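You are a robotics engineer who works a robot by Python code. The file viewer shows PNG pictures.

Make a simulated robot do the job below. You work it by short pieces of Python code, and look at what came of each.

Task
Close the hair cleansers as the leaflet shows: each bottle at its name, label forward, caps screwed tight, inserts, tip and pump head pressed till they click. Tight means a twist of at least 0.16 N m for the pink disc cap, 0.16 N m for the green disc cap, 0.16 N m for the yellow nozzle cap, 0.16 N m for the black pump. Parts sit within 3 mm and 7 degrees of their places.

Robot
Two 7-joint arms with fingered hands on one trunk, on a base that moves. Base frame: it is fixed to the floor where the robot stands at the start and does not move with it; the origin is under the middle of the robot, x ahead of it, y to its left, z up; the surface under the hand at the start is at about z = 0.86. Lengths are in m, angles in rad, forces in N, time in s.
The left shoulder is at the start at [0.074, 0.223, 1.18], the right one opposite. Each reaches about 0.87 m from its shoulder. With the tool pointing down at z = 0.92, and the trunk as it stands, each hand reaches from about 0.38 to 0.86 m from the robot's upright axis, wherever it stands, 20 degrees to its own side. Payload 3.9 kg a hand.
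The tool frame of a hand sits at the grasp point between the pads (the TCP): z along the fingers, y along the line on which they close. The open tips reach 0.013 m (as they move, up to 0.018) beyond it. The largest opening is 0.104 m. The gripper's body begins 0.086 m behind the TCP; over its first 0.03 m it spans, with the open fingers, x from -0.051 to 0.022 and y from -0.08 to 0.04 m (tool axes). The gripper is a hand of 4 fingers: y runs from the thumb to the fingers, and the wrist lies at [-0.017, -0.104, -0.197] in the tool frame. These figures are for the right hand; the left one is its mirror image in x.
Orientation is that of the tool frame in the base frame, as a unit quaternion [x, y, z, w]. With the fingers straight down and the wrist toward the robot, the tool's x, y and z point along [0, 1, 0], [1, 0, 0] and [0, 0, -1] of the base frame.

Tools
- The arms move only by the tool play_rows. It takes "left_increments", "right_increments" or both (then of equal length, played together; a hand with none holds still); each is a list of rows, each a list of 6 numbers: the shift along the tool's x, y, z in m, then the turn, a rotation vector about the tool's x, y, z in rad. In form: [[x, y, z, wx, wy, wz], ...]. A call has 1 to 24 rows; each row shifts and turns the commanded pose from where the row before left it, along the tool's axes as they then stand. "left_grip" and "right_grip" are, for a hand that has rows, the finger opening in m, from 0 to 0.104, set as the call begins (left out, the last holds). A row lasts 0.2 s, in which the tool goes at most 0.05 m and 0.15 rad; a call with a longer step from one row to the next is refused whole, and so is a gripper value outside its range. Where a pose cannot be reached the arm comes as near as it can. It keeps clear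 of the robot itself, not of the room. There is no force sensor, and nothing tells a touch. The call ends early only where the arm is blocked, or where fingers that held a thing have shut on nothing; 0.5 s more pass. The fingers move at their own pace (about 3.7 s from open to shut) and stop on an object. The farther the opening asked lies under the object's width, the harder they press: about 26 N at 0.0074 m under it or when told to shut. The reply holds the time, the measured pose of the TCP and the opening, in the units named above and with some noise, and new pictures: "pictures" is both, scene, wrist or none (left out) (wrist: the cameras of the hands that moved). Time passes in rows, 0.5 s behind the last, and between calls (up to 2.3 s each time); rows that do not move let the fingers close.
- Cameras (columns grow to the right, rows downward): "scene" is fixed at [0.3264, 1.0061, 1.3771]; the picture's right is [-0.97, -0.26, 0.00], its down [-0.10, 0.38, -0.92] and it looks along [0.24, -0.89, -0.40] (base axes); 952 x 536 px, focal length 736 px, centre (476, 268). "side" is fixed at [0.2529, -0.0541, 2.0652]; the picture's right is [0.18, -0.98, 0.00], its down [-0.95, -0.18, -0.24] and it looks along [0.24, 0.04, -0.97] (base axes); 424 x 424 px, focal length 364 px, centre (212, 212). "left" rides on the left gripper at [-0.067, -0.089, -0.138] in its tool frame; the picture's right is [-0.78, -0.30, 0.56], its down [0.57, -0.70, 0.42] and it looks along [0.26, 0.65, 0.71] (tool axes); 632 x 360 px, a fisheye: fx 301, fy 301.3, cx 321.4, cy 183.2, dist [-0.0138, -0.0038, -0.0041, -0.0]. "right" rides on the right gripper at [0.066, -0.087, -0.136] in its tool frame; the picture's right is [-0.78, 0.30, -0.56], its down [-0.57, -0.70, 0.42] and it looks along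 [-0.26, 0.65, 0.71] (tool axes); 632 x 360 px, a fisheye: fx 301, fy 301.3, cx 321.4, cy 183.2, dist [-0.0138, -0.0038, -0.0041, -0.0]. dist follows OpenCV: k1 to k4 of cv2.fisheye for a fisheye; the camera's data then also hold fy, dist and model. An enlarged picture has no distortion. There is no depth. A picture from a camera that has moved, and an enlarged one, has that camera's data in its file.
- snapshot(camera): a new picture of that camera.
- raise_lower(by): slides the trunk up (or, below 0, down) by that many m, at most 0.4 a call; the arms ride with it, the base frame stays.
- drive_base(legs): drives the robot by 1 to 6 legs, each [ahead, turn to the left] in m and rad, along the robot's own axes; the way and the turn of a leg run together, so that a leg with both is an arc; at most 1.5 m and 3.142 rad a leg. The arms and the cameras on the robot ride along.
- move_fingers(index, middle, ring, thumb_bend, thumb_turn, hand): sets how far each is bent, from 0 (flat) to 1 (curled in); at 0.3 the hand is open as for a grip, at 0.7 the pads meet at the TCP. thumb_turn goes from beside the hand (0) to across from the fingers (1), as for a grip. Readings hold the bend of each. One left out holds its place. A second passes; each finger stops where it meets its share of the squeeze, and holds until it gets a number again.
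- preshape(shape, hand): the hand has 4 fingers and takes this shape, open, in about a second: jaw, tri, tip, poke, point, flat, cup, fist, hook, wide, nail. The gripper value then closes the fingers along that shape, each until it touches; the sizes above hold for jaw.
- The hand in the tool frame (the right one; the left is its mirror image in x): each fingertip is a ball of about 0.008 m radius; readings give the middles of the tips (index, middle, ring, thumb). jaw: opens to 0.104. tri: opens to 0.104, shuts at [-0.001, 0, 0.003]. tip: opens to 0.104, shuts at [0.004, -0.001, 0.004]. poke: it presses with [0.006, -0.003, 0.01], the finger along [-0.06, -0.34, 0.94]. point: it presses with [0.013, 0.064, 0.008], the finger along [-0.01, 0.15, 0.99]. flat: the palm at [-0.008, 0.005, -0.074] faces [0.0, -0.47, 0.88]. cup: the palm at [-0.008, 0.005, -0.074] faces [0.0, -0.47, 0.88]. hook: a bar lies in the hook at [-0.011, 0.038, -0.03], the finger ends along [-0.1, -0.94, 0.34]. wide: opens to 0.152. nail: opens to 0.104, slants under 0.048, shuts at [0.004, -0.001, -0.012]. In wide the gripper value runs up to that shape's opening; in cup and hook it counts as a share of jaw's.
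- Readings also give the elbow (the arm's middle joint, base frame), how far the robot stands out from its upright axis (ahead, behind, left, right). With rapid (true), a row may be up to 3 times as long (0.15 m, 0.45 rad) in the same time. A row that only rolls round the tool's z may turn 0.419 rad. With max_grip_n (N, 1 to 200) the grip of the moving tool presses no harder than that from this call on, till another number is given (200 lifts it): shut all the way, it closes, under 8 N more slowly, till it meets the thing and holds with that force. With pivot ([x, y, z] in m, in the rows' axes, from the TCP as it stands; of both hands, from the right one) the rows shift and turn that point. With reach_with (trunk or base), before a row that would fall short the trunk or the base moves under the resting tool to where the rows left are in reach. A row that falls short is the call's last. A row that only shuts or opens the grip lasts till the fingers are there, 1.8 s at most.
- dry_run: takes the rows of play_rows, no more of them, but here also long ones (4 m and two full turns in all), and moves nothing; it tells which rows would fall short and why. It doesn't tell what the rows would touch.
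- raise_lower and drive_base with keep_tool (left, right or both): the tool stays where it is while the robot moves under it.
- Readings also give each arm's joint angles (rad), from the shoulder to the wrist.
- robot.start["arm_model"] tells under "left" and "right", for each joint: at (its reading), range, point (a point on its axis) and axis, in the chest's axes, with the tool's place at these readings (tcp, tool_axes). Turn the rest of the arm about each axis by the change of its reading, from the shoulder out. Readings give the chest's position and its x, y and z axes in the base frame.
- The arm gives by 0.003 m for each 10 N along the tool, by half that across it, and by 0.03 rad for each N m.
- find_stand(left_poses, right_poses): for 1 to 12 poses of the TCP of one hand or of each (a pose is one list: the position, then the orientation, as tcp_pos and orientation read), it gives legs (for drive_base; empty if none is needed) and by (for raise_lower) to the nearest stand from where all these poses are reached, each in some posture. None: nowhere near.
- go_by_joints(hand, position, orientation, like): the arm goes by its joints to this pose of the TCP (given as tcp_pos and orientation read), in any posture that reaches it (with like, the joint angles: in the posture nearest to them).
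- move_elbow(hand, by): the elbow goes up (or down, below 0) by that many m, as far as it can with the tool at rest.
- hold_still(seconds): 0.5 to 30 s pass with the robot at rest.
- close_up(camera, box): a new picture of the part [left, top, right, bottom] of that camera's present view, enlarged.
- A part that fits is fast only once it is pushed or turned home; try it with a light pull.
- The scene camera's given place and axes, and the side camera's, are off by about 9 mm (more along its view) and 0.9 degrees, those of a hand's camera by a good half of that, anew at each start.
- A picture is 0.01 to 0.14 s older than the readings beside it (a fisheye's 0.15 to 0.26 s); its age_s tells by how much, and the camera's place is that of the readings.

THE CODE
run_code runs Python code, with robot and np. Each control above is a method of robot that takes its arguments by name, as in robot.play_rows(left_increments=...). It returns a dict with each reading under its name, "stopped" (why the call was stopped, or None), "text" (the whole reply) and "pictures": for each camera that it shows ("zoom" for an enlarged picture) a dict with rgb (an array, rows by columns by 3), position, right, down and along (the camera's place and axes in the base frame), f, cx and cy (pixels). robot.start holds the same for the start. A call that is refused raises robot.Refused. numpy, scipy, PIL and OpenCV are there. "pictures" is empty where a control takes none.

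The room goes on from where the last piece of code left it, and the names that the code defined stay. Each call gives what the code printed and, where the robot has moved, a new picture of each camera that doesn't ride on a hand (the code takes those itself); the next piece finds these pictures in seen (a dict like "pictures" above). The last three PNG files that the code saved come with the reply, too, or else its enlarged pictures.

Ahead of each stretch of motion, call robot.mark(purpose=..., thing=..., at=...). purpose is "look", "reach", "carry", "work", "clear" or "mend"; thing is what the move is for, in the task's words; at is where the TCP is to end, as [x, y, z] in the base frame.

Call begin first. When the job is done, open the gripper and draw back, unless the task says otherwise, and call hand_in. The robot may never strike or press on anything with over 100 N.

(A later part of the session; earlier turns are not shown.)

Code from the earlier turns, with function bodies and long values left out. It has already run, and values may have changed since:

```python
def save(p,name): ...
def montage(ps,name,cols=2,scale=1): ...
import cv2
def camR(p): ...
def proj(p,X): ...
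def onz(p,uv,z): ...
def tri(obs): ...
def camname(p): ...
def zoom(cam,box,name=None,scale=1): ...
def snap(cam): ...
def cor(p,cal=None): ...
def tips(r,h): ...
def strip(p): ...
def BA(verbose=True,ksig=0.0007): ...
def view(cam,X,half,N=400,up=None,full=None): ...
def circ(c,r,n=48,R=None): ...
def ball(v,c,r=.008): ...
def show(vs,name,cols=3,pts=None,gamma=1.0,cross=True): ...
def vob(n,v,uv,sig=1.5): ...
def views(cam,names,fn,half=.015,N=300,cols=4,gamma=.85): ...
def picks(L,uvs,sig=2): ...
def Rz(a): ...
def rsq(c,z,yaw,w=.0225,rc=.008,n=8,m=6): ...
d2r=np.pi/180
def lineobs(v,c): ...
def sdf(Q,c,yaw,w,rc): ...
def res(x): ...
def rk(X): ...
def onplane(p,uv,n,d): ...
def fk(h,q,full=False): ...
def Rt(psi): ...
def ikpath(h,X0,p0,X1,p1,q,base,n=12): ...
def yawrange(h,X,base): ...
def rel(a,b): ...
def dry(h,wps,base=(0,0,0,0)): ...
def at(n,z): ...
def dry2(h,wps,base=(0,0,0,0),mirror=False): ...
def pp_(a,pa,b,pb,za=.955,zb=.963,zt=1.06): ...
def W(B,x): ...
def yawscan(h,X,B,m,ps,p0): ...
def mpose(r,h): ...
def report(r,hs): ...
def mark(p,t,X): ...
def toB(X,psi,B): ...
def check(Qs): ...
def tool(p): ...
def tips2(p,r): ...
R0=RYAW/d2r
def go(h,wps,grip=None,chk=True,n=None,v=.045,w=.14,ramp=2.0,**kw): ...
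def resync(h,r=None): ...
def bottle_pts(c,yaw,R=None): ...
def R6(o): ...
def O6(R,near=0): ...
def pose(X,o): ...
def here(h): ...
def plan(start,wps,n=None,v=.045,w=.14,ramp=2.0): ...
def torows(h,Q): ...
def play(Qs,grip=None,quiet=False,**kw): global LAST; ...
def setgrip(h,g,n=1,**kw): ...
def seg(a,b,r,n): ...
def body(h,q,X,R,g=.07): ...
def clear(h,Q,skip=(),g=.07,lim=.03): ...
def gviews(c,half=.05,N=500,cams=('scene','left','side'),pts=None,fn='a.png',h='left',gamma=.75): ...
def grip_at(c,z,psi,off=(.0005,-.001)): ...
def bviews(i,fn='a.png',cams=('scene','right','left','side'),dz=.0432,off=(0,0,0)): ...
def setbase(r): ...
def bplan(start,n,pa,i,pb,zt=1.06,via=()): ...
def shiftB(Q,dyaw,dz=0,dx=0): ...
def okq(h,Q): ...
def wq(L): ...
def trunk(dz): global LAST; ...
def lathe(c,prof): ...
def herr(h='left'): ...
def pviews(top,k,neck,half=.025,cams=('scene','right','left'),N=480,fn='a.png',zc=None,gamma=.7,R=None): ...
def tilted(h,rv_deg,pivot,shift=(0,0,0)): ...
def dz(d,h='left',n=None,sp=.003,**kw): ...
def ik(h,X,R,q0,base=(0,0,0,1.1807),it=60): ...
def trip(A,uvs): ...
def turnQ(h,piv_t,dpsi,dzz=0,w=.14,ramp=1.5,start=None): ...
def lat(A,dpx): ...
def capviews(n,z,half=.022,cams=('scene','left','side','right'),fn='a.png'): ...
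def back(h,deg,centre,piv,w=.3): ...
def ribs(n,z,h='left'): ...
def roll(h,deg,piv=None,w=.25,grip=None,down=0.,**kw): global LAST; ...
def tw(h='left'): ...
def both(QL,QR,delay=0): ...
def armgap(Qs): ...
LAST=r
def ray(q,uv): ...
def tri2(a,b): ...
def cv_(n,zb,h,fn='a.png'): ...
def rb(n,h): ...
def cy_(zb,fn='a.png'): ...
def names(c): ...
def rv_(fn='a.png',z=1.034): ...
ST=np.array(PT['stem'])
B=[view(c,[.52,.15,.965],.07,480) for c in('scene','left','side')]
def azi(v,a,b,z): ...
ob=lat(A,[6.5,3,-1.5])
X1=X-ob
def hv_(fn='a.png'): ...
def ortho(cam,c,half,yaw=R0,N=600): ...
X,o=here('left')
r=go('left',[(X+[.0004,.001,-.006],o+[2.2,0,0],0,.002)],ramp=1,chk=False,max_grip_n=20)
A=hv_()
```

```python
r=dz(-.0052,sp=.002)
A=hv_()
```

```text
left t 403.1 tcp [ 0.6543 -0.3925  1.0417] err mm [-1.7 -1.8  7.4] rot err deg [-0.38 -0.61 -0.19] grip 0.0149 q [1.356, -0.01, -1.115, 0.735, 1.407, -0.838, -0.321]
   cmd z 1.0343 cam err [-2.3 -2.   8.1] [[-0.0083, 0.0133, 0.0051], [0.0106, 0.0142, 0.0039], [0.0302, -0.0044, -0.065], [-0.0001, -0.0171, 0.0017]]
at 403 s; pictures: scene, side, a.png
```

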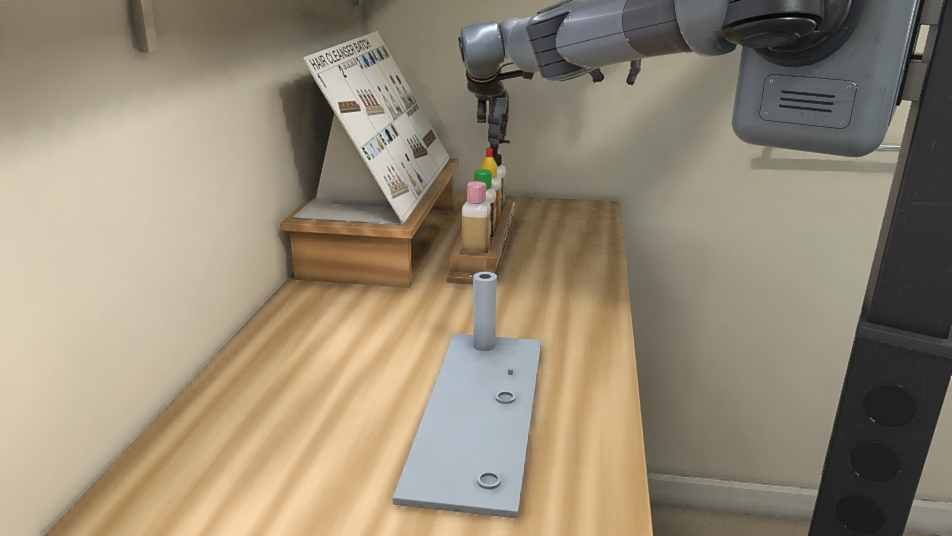

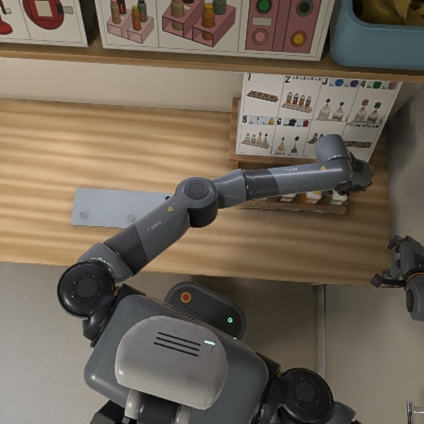

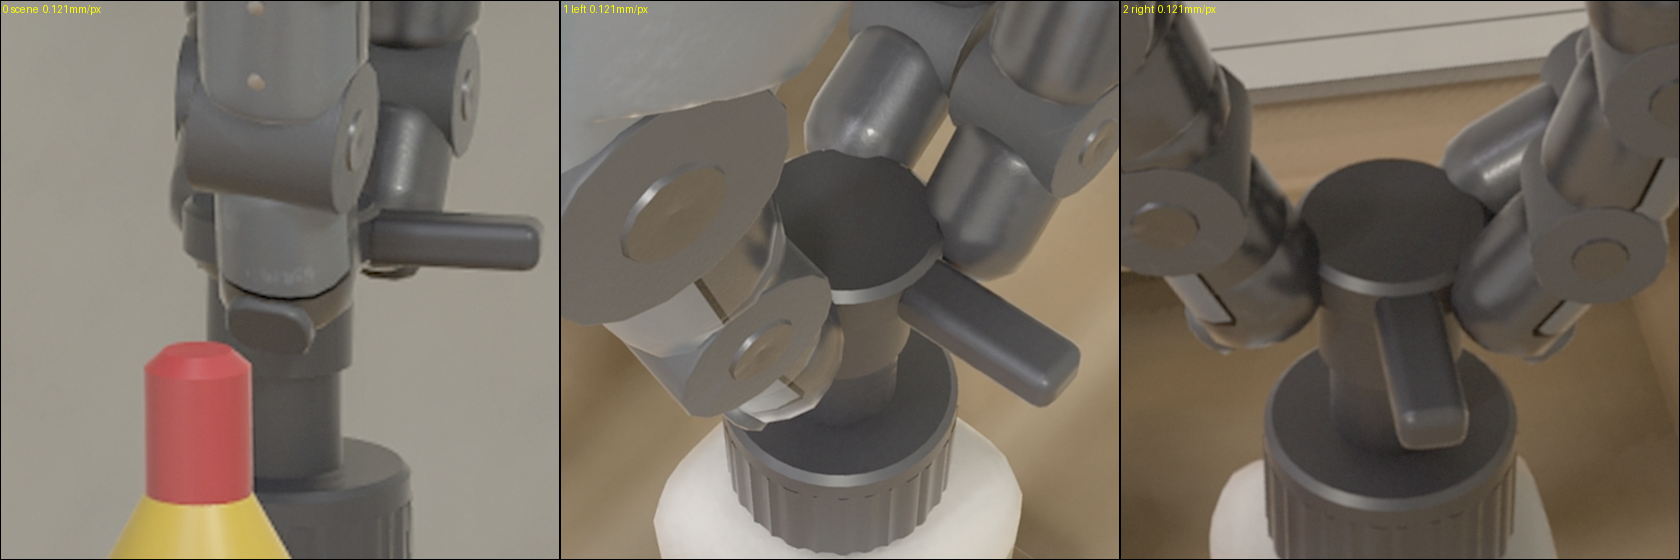

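```python
sv=lambda: view('scene',np.r_[ST[:2]-[.008,0],1.028],.026,560)
V=[sv()]
r=dz(-.0015,sp=.002);V.append(sv())
X,o=here('left')
r=go('left',[(X+[-.0008,-.0008,.0138],o,0,.004)],ramp=1,chk=False);print(herr('left'));V.append(sv())
show(V,'a.png',3,None,.5,True)
```

```text
left t 403.7 tcp [ 0.6544 -0.393   1.0414] err mm [-1.6 -2.3  8.6] rot err deg [-0.38 -0.61 -0.19] grip 0.015 q [1.358, -0.019, -1.114, 0.719, 1.41, -0.838, -0.33]
   cmd z 1.0328 cam err [-2.1 -2.5  9.3] [[-0.0083, 0.012, 0.004], [0.0106, 0.0142, 0.0039], [0.0302, -0.0044, -0.065], [-0.0004, -0.0179, 0.0023]]
left t 405.1 tcp [ 0.6552 -0.3927  1.0449] err mm [ 0.  -1.2 -1.7] rot err deg [ 0.18 -0.36 -0.31] grip 0.0149 q [1.368, 0.005, -1.147, 0.756, 1.433, -0.836, -0.298]
[-0.0015 -0.0011 -0.002 ]
at 405 s; pictures: scene, side, a.png
```

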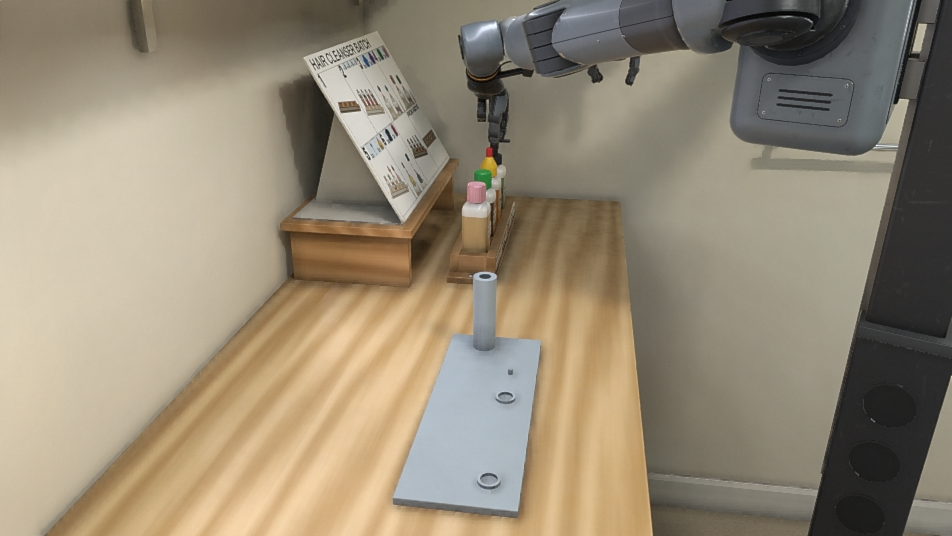

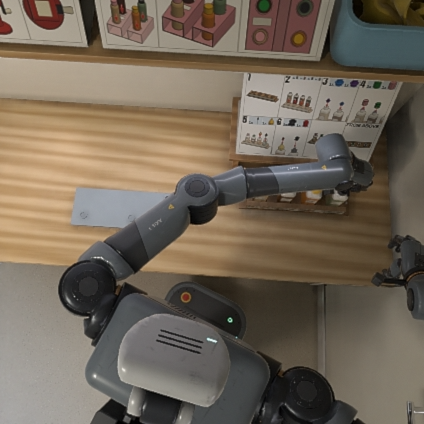

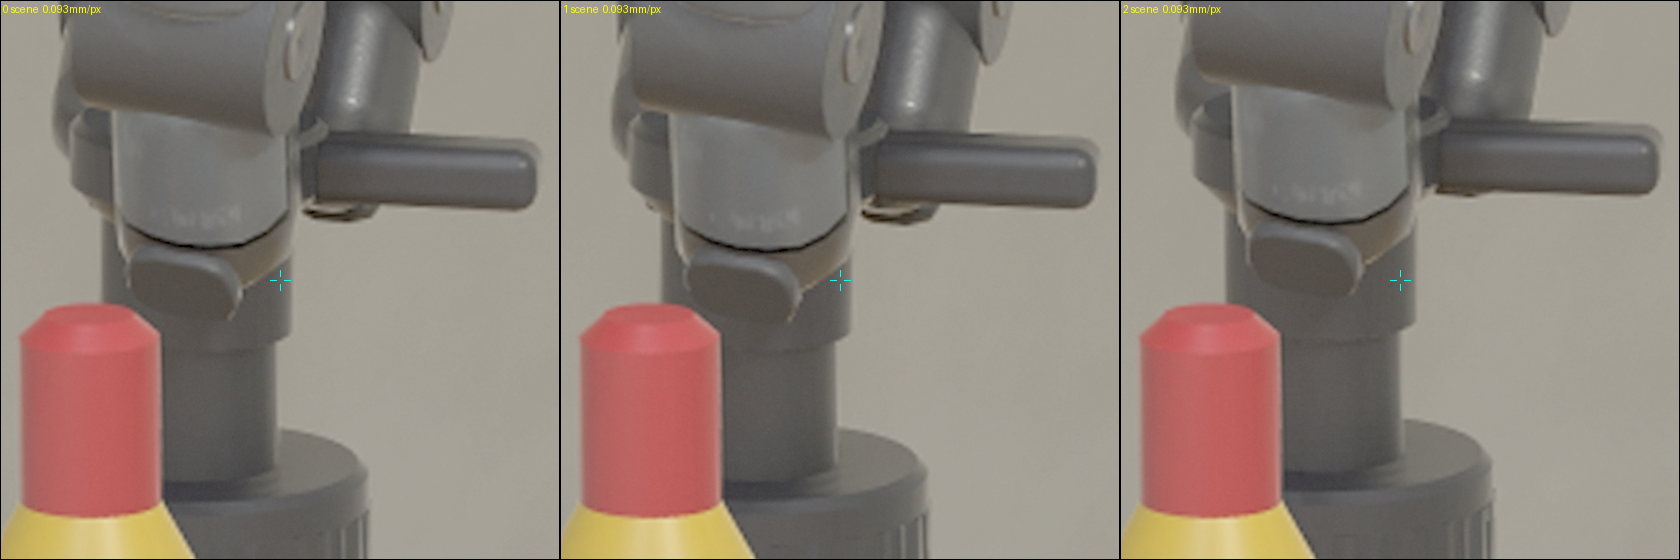

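```python
r=dz(-.003,sp=.002)
END=np.array([.50,0.0,1.12])
mark('clear','pump head',END)
r=setgrip('left',.044)
X,o=here('left')
Q=plan(here('left'),[(X+[0,0,.06],o,.02,.018),(END,[-84,0,0])])
print(len(Q),clear('left',Q,skip=('N3',),g=.06));assert check({'left':Q})
r=play({'left':Q},{'left':.06})
A=[view('right',[.64,-.272,.97],.17,900),view('side',[.635,-.272,.97],.17,900)]
show(A,'a.png',2,None,.75,False)
B=[view('scene',[.641,-.27,1.0],.06,700),view('left',[.64,-.24,.98],.12,700)];show(B,'b.png',2,None,.7,False)
montage([ortho('side',np.r_[ST[:2]-[.008,0],1.040],.045),ortho('right',np.r_[ST[:2]-[.008,0],1.040],.045),ortho('side',[.635,-.272,.975],.17)],'c.png',3)
```

```text
left t 406.0 tcp [ 0.6548 -0.3918  1.0447] err mm [-0.4 -0.3  1.1] rot err deg [-0.05 -0.36 -0.19] grip 0.0144 q [1.365, 0.007, -1.148, 0.759, 1.429, -0.834, -0.298]
   cmd z 1.0436 cam err [-0.5 -2.  -0. ] [[-0.0076, 0.0131, 0.0042], [0.011, 0.0137, 0.004], [0.0302, -0.0044, -0.065], [0.0007, -0.0177, 0.0034]]
left t 407.5 tcp [ 0.6544 -0.3934  1.0432] err mm [-0.8 -1.9 -0.4] rot err deg [-0.05 -0.36 -0.19] grip 0.0437 q [1.367, 0.0, -1.147, 0.749, 1.433, -0.834, -0.305]
  tips [[-0.0083, 0.0283, 0.0039], [0.0115, 0.0293, 0.0037], [0.0299, -0.0074, -0.0553], [0.0003, -0.0312, 0.0035]] [0.53, 0.54, 0.96, 0.54, 1.0]
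15 {'N2': (0.021, 'thumb', 0)}
15 rows: ['left hand would fall short: row 15 (row 15: joint 4, 6 at its end (1 is at the shoulder); short by 0.007 m and 0.0 rad; another posture of the arm reaches the last pose; with reach_with the robot looks for a place from which the rows are in reach)']
Traceback (most recent call last):
  File "code148", line 7, in <module>
    print(len(Q),clear('left',Q,skip=('N3',),g=.06));assert check({'left':Q})
                                                            ~~~~~^^^^^^^^^^^^
AssertionError
at 408 s; pictures: scene, side
```

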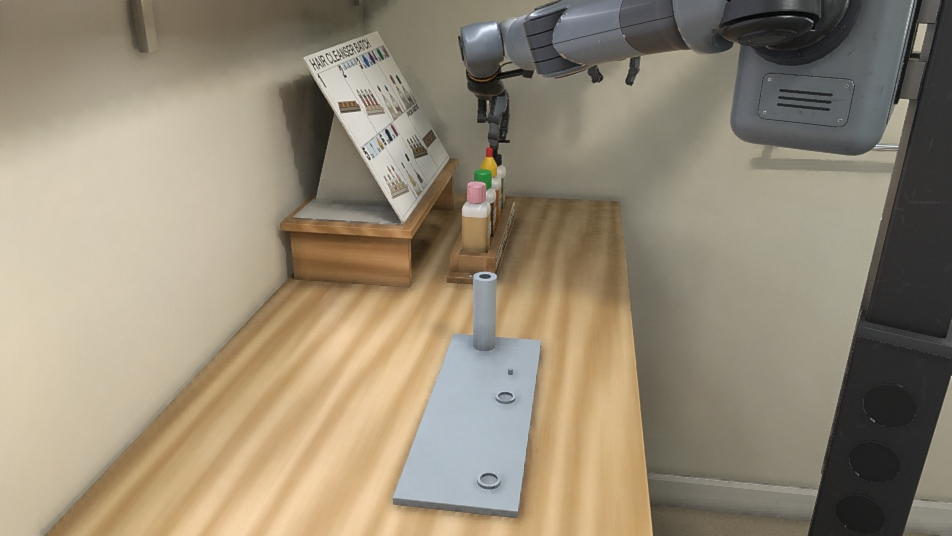

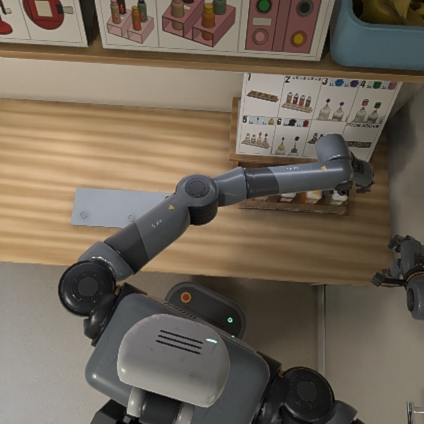

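```python
for END in (np.array([.52,-.06,1.10]),np.array([.56,-.04,1.10]),np.array([.58,-.05,1.095])):
    Q=plan(here('left'),[(X+[0,0,.06],o,.02,.018),(END,[-84,0,0])])
    if okq('left',Q)=='ok': break
print(END,len(Q),clear('left',Q,skip=('N3',),g=.06));assert check({'left':Q})
mark('clear','pump head',END)
r=play({'left':Q},{'left':.06})
A=[view('right',[.64,-.272,.97],.17,900),view('side',[.635,-.272,.97],.17,900)]
show(A,'a.png',2,None,.75,False)
B=[view('scene',[.641,-.27,1.0],.06,700),view('left',[.64,-.24,.98],.12,700)];show(B,'b.png',2,None,.7,False)
montage([ortho('side',np.r_[ST[:2]-[.008,0],1.040],.045),ortho('right',np.r_[ST[:2]-[.008,0],1.040],.045),ortho('side',[.635,-.272,.975],.17)],'c.png',3)
```

```text
[ 0.52 -0.06  1.1 ] 13 {'N2': (0.021, 'thumb', 0)}
left t 410.6 tcp [ 0.52   -0.0615  1.098 ] err mm [ 0.  -1.5 -2. ] rot err deg [-0.11 -0.01 -0.04] grip 0.058 q [0.853, 1.332, -1.009, 2.463, 1.276, -0.855, 0.154]
at 411 s; pictures: scene, side, a.png, b.png, c.png
```

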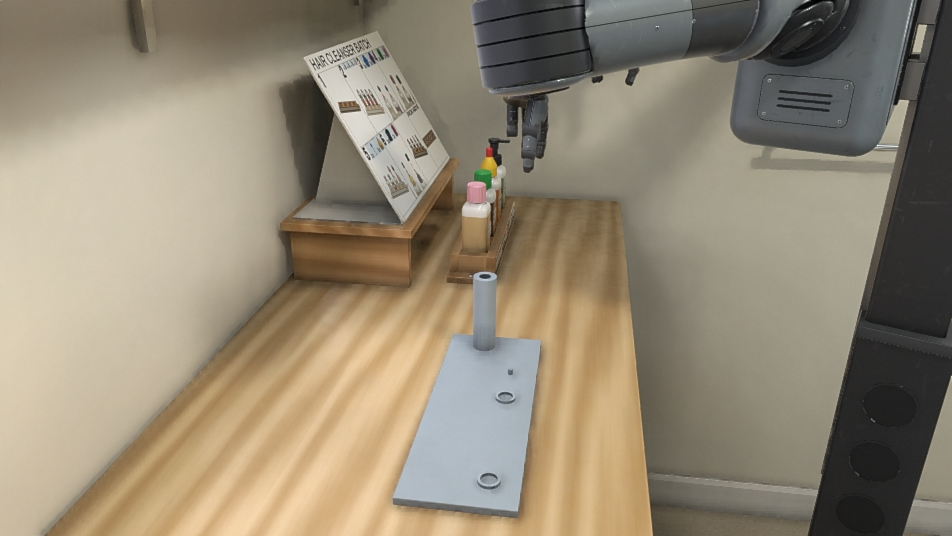

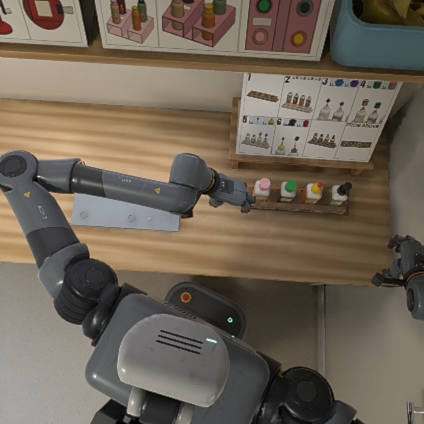

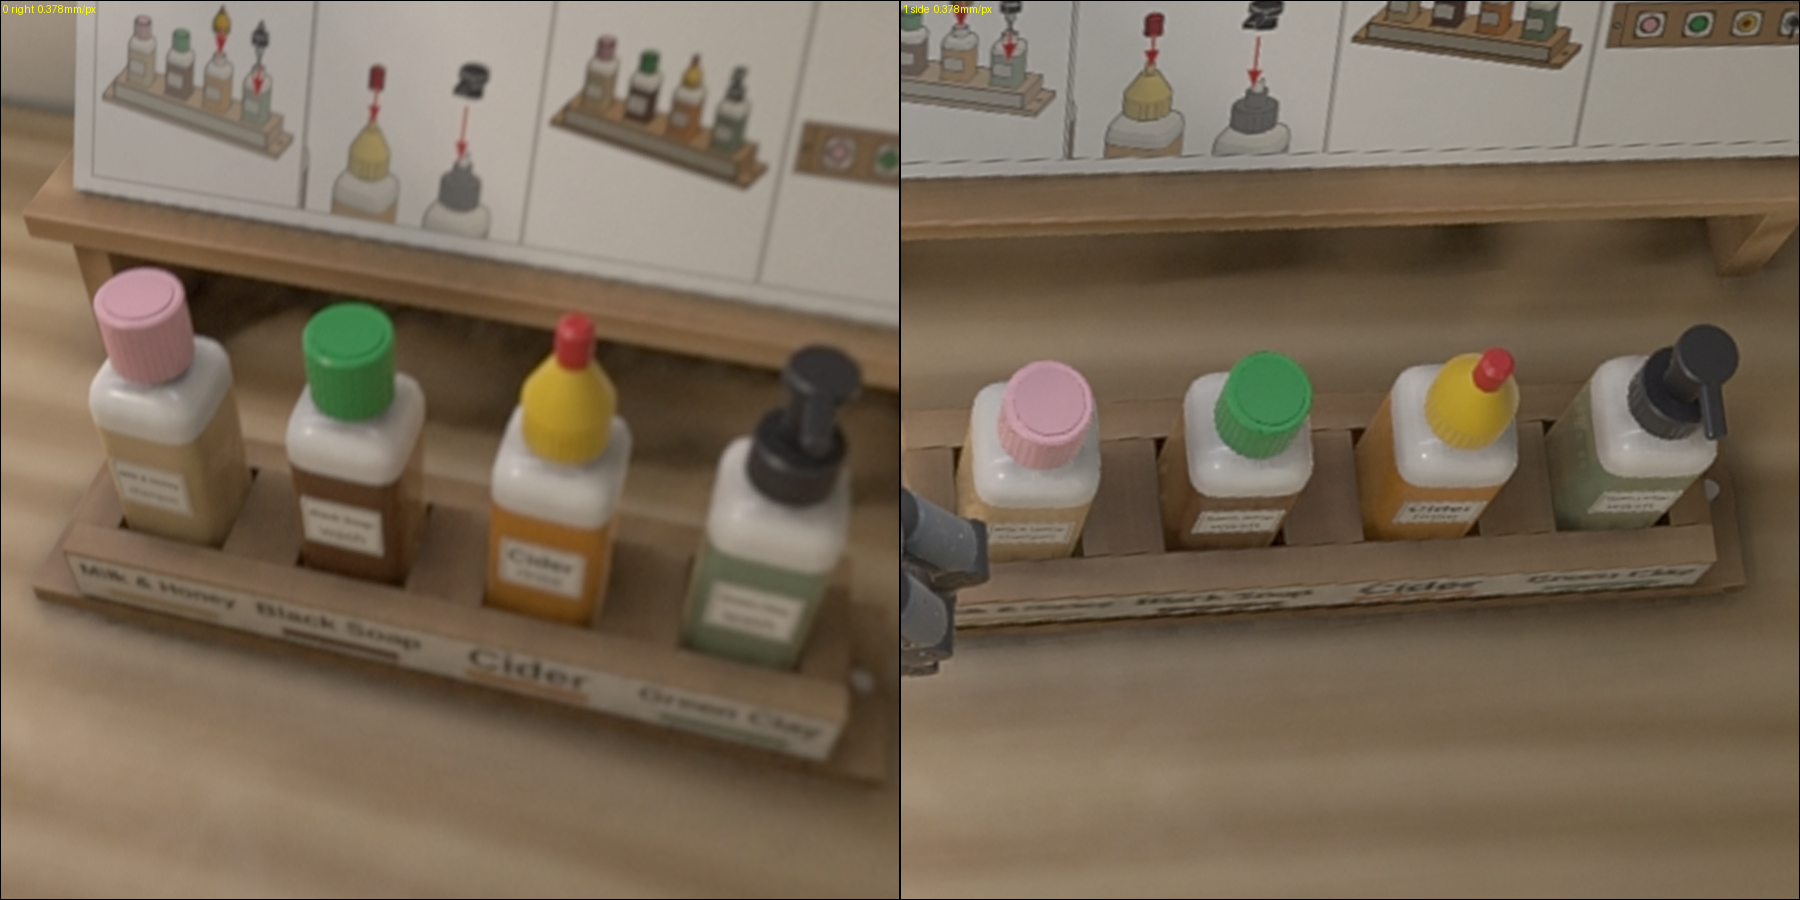

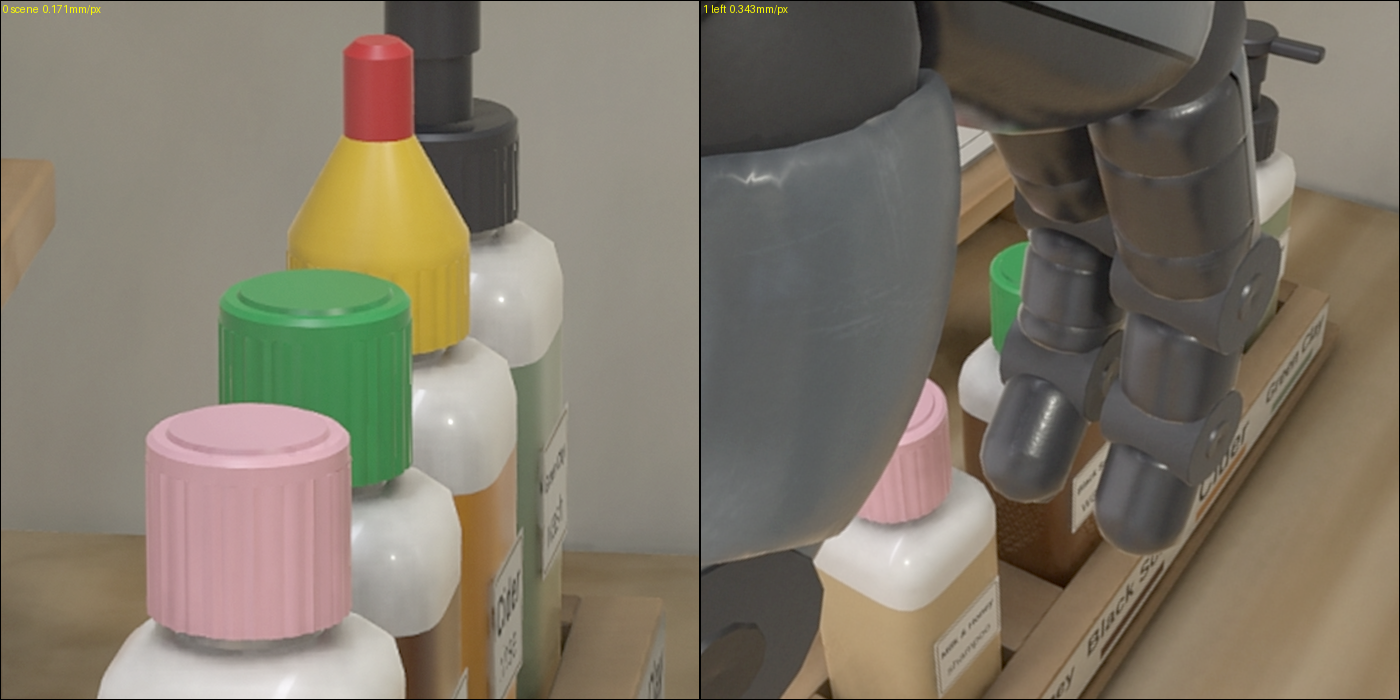

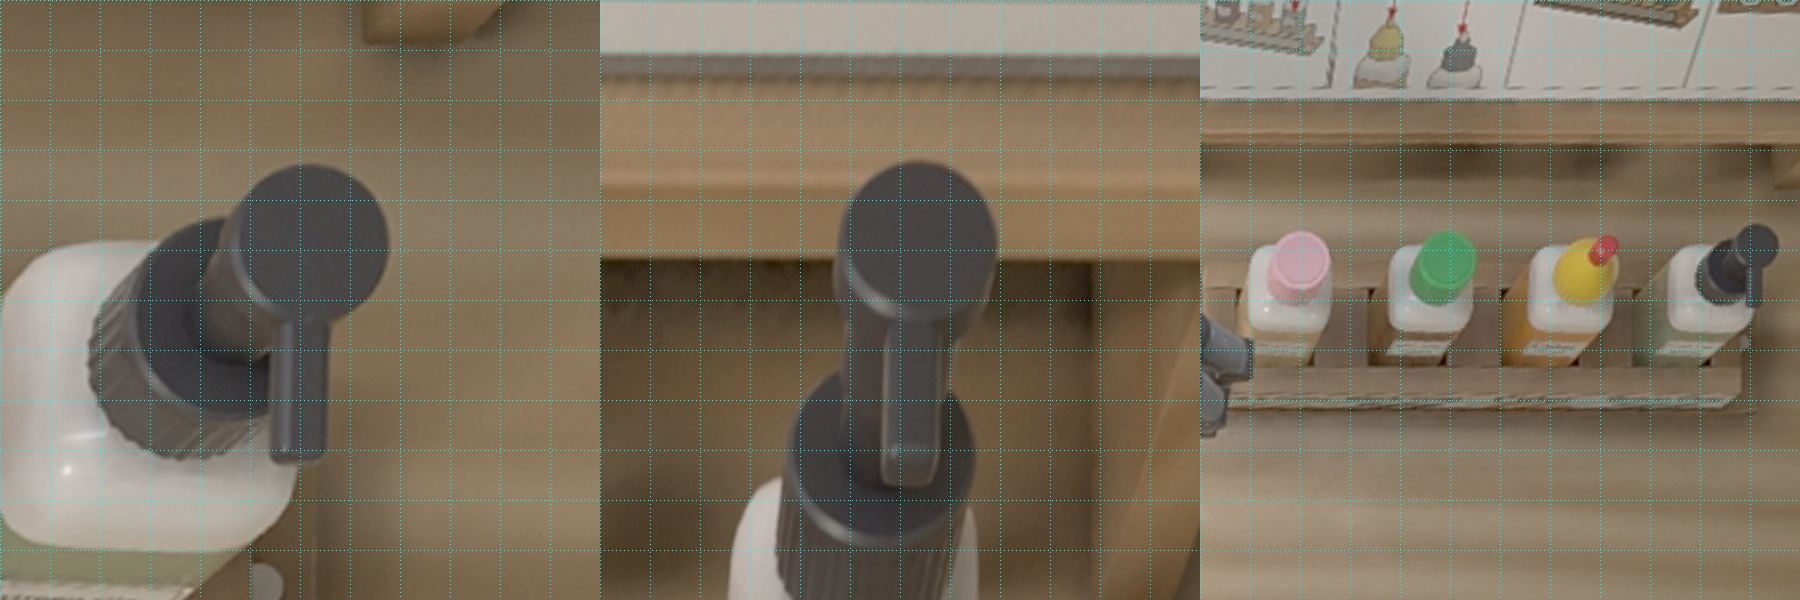

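```python
V=[view('scene',at(n,.993)+[-.012,0,0],.012,400) for n in('N0','N1','N2','N3')]+[view('scene',at(n,z),.02,400) for n,z in(('N0',1.022),('N1',1.022),('N2',1.033),('N3',1.03))]
show(V,'a.png',4,None,.7,True)
zoom('side',[338,132,376,168],'b.png')
print(LAST['left_opening'] if 'left_opening' in LAST else [k for k in LAST])
```

```text
['stopped', 'text', 'time_s', 'left_tcp_pos', 'left_orientation', 'left_grip_width', 'left_shape', 'left_bend', 'left_fingertips', 'left_joint angles', 'left_elbow', 'right_tcp_pos', 'right_orientation', 'right_grip_width', 'right_shape', 'right_bend', 'right_fingertips', 'right_joint angles', 'right_elbow', "left joints allow a turn about the tool's z of", 'trunk travel left (down, up)', 'robot x, y, heading', 'stands out', 'chest position', 'chest axes', 'pictures']
at 411 s; pictures: a.png, b.png
```

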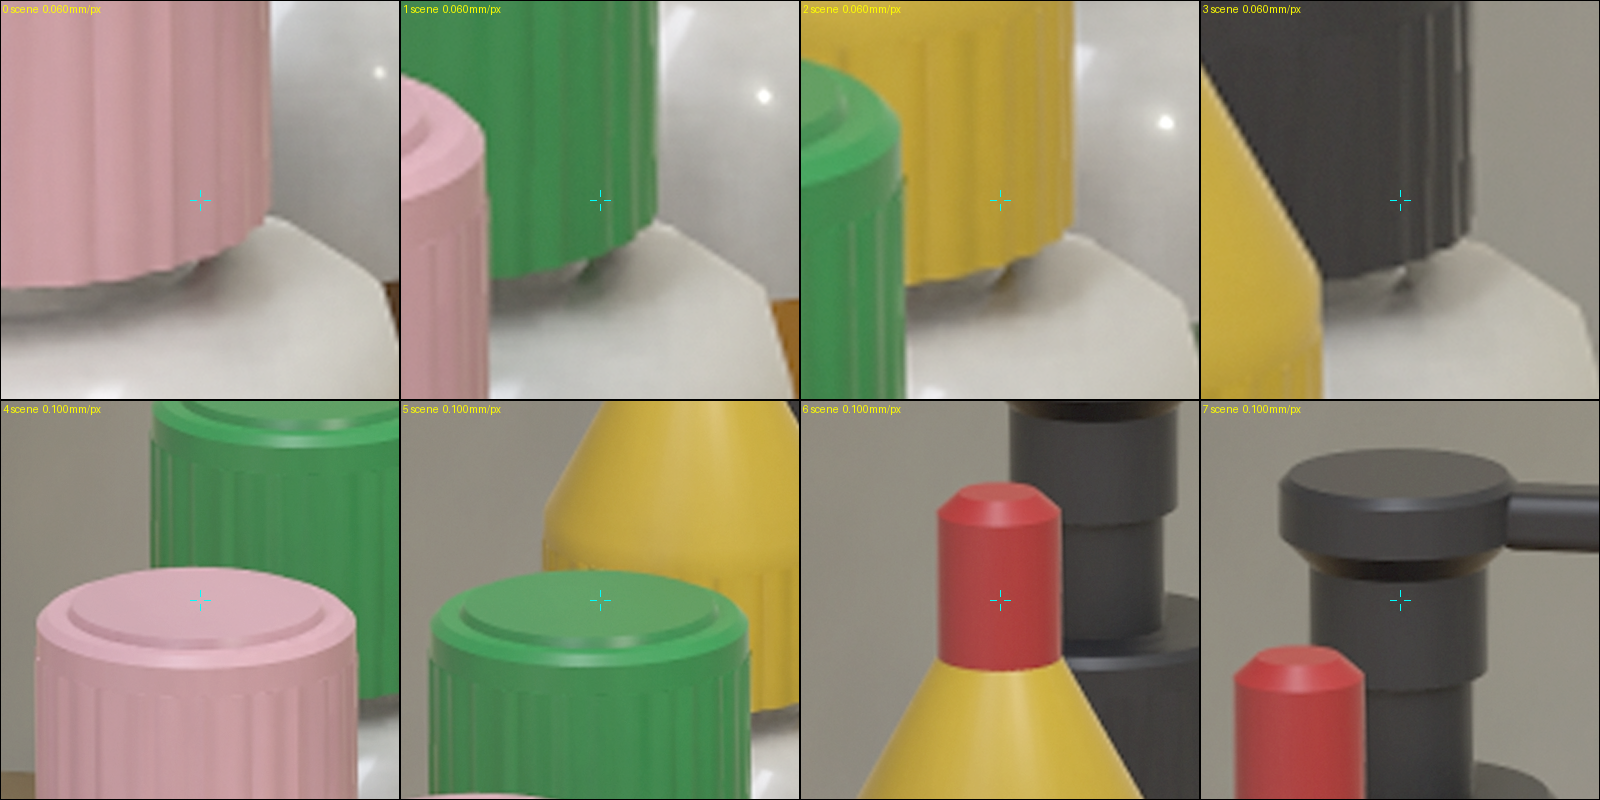

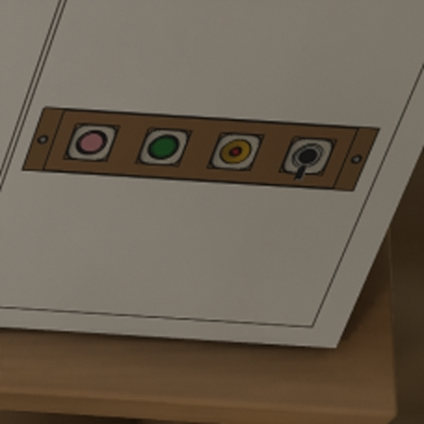

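Request:
hand_in()

```text
Handed in.
```

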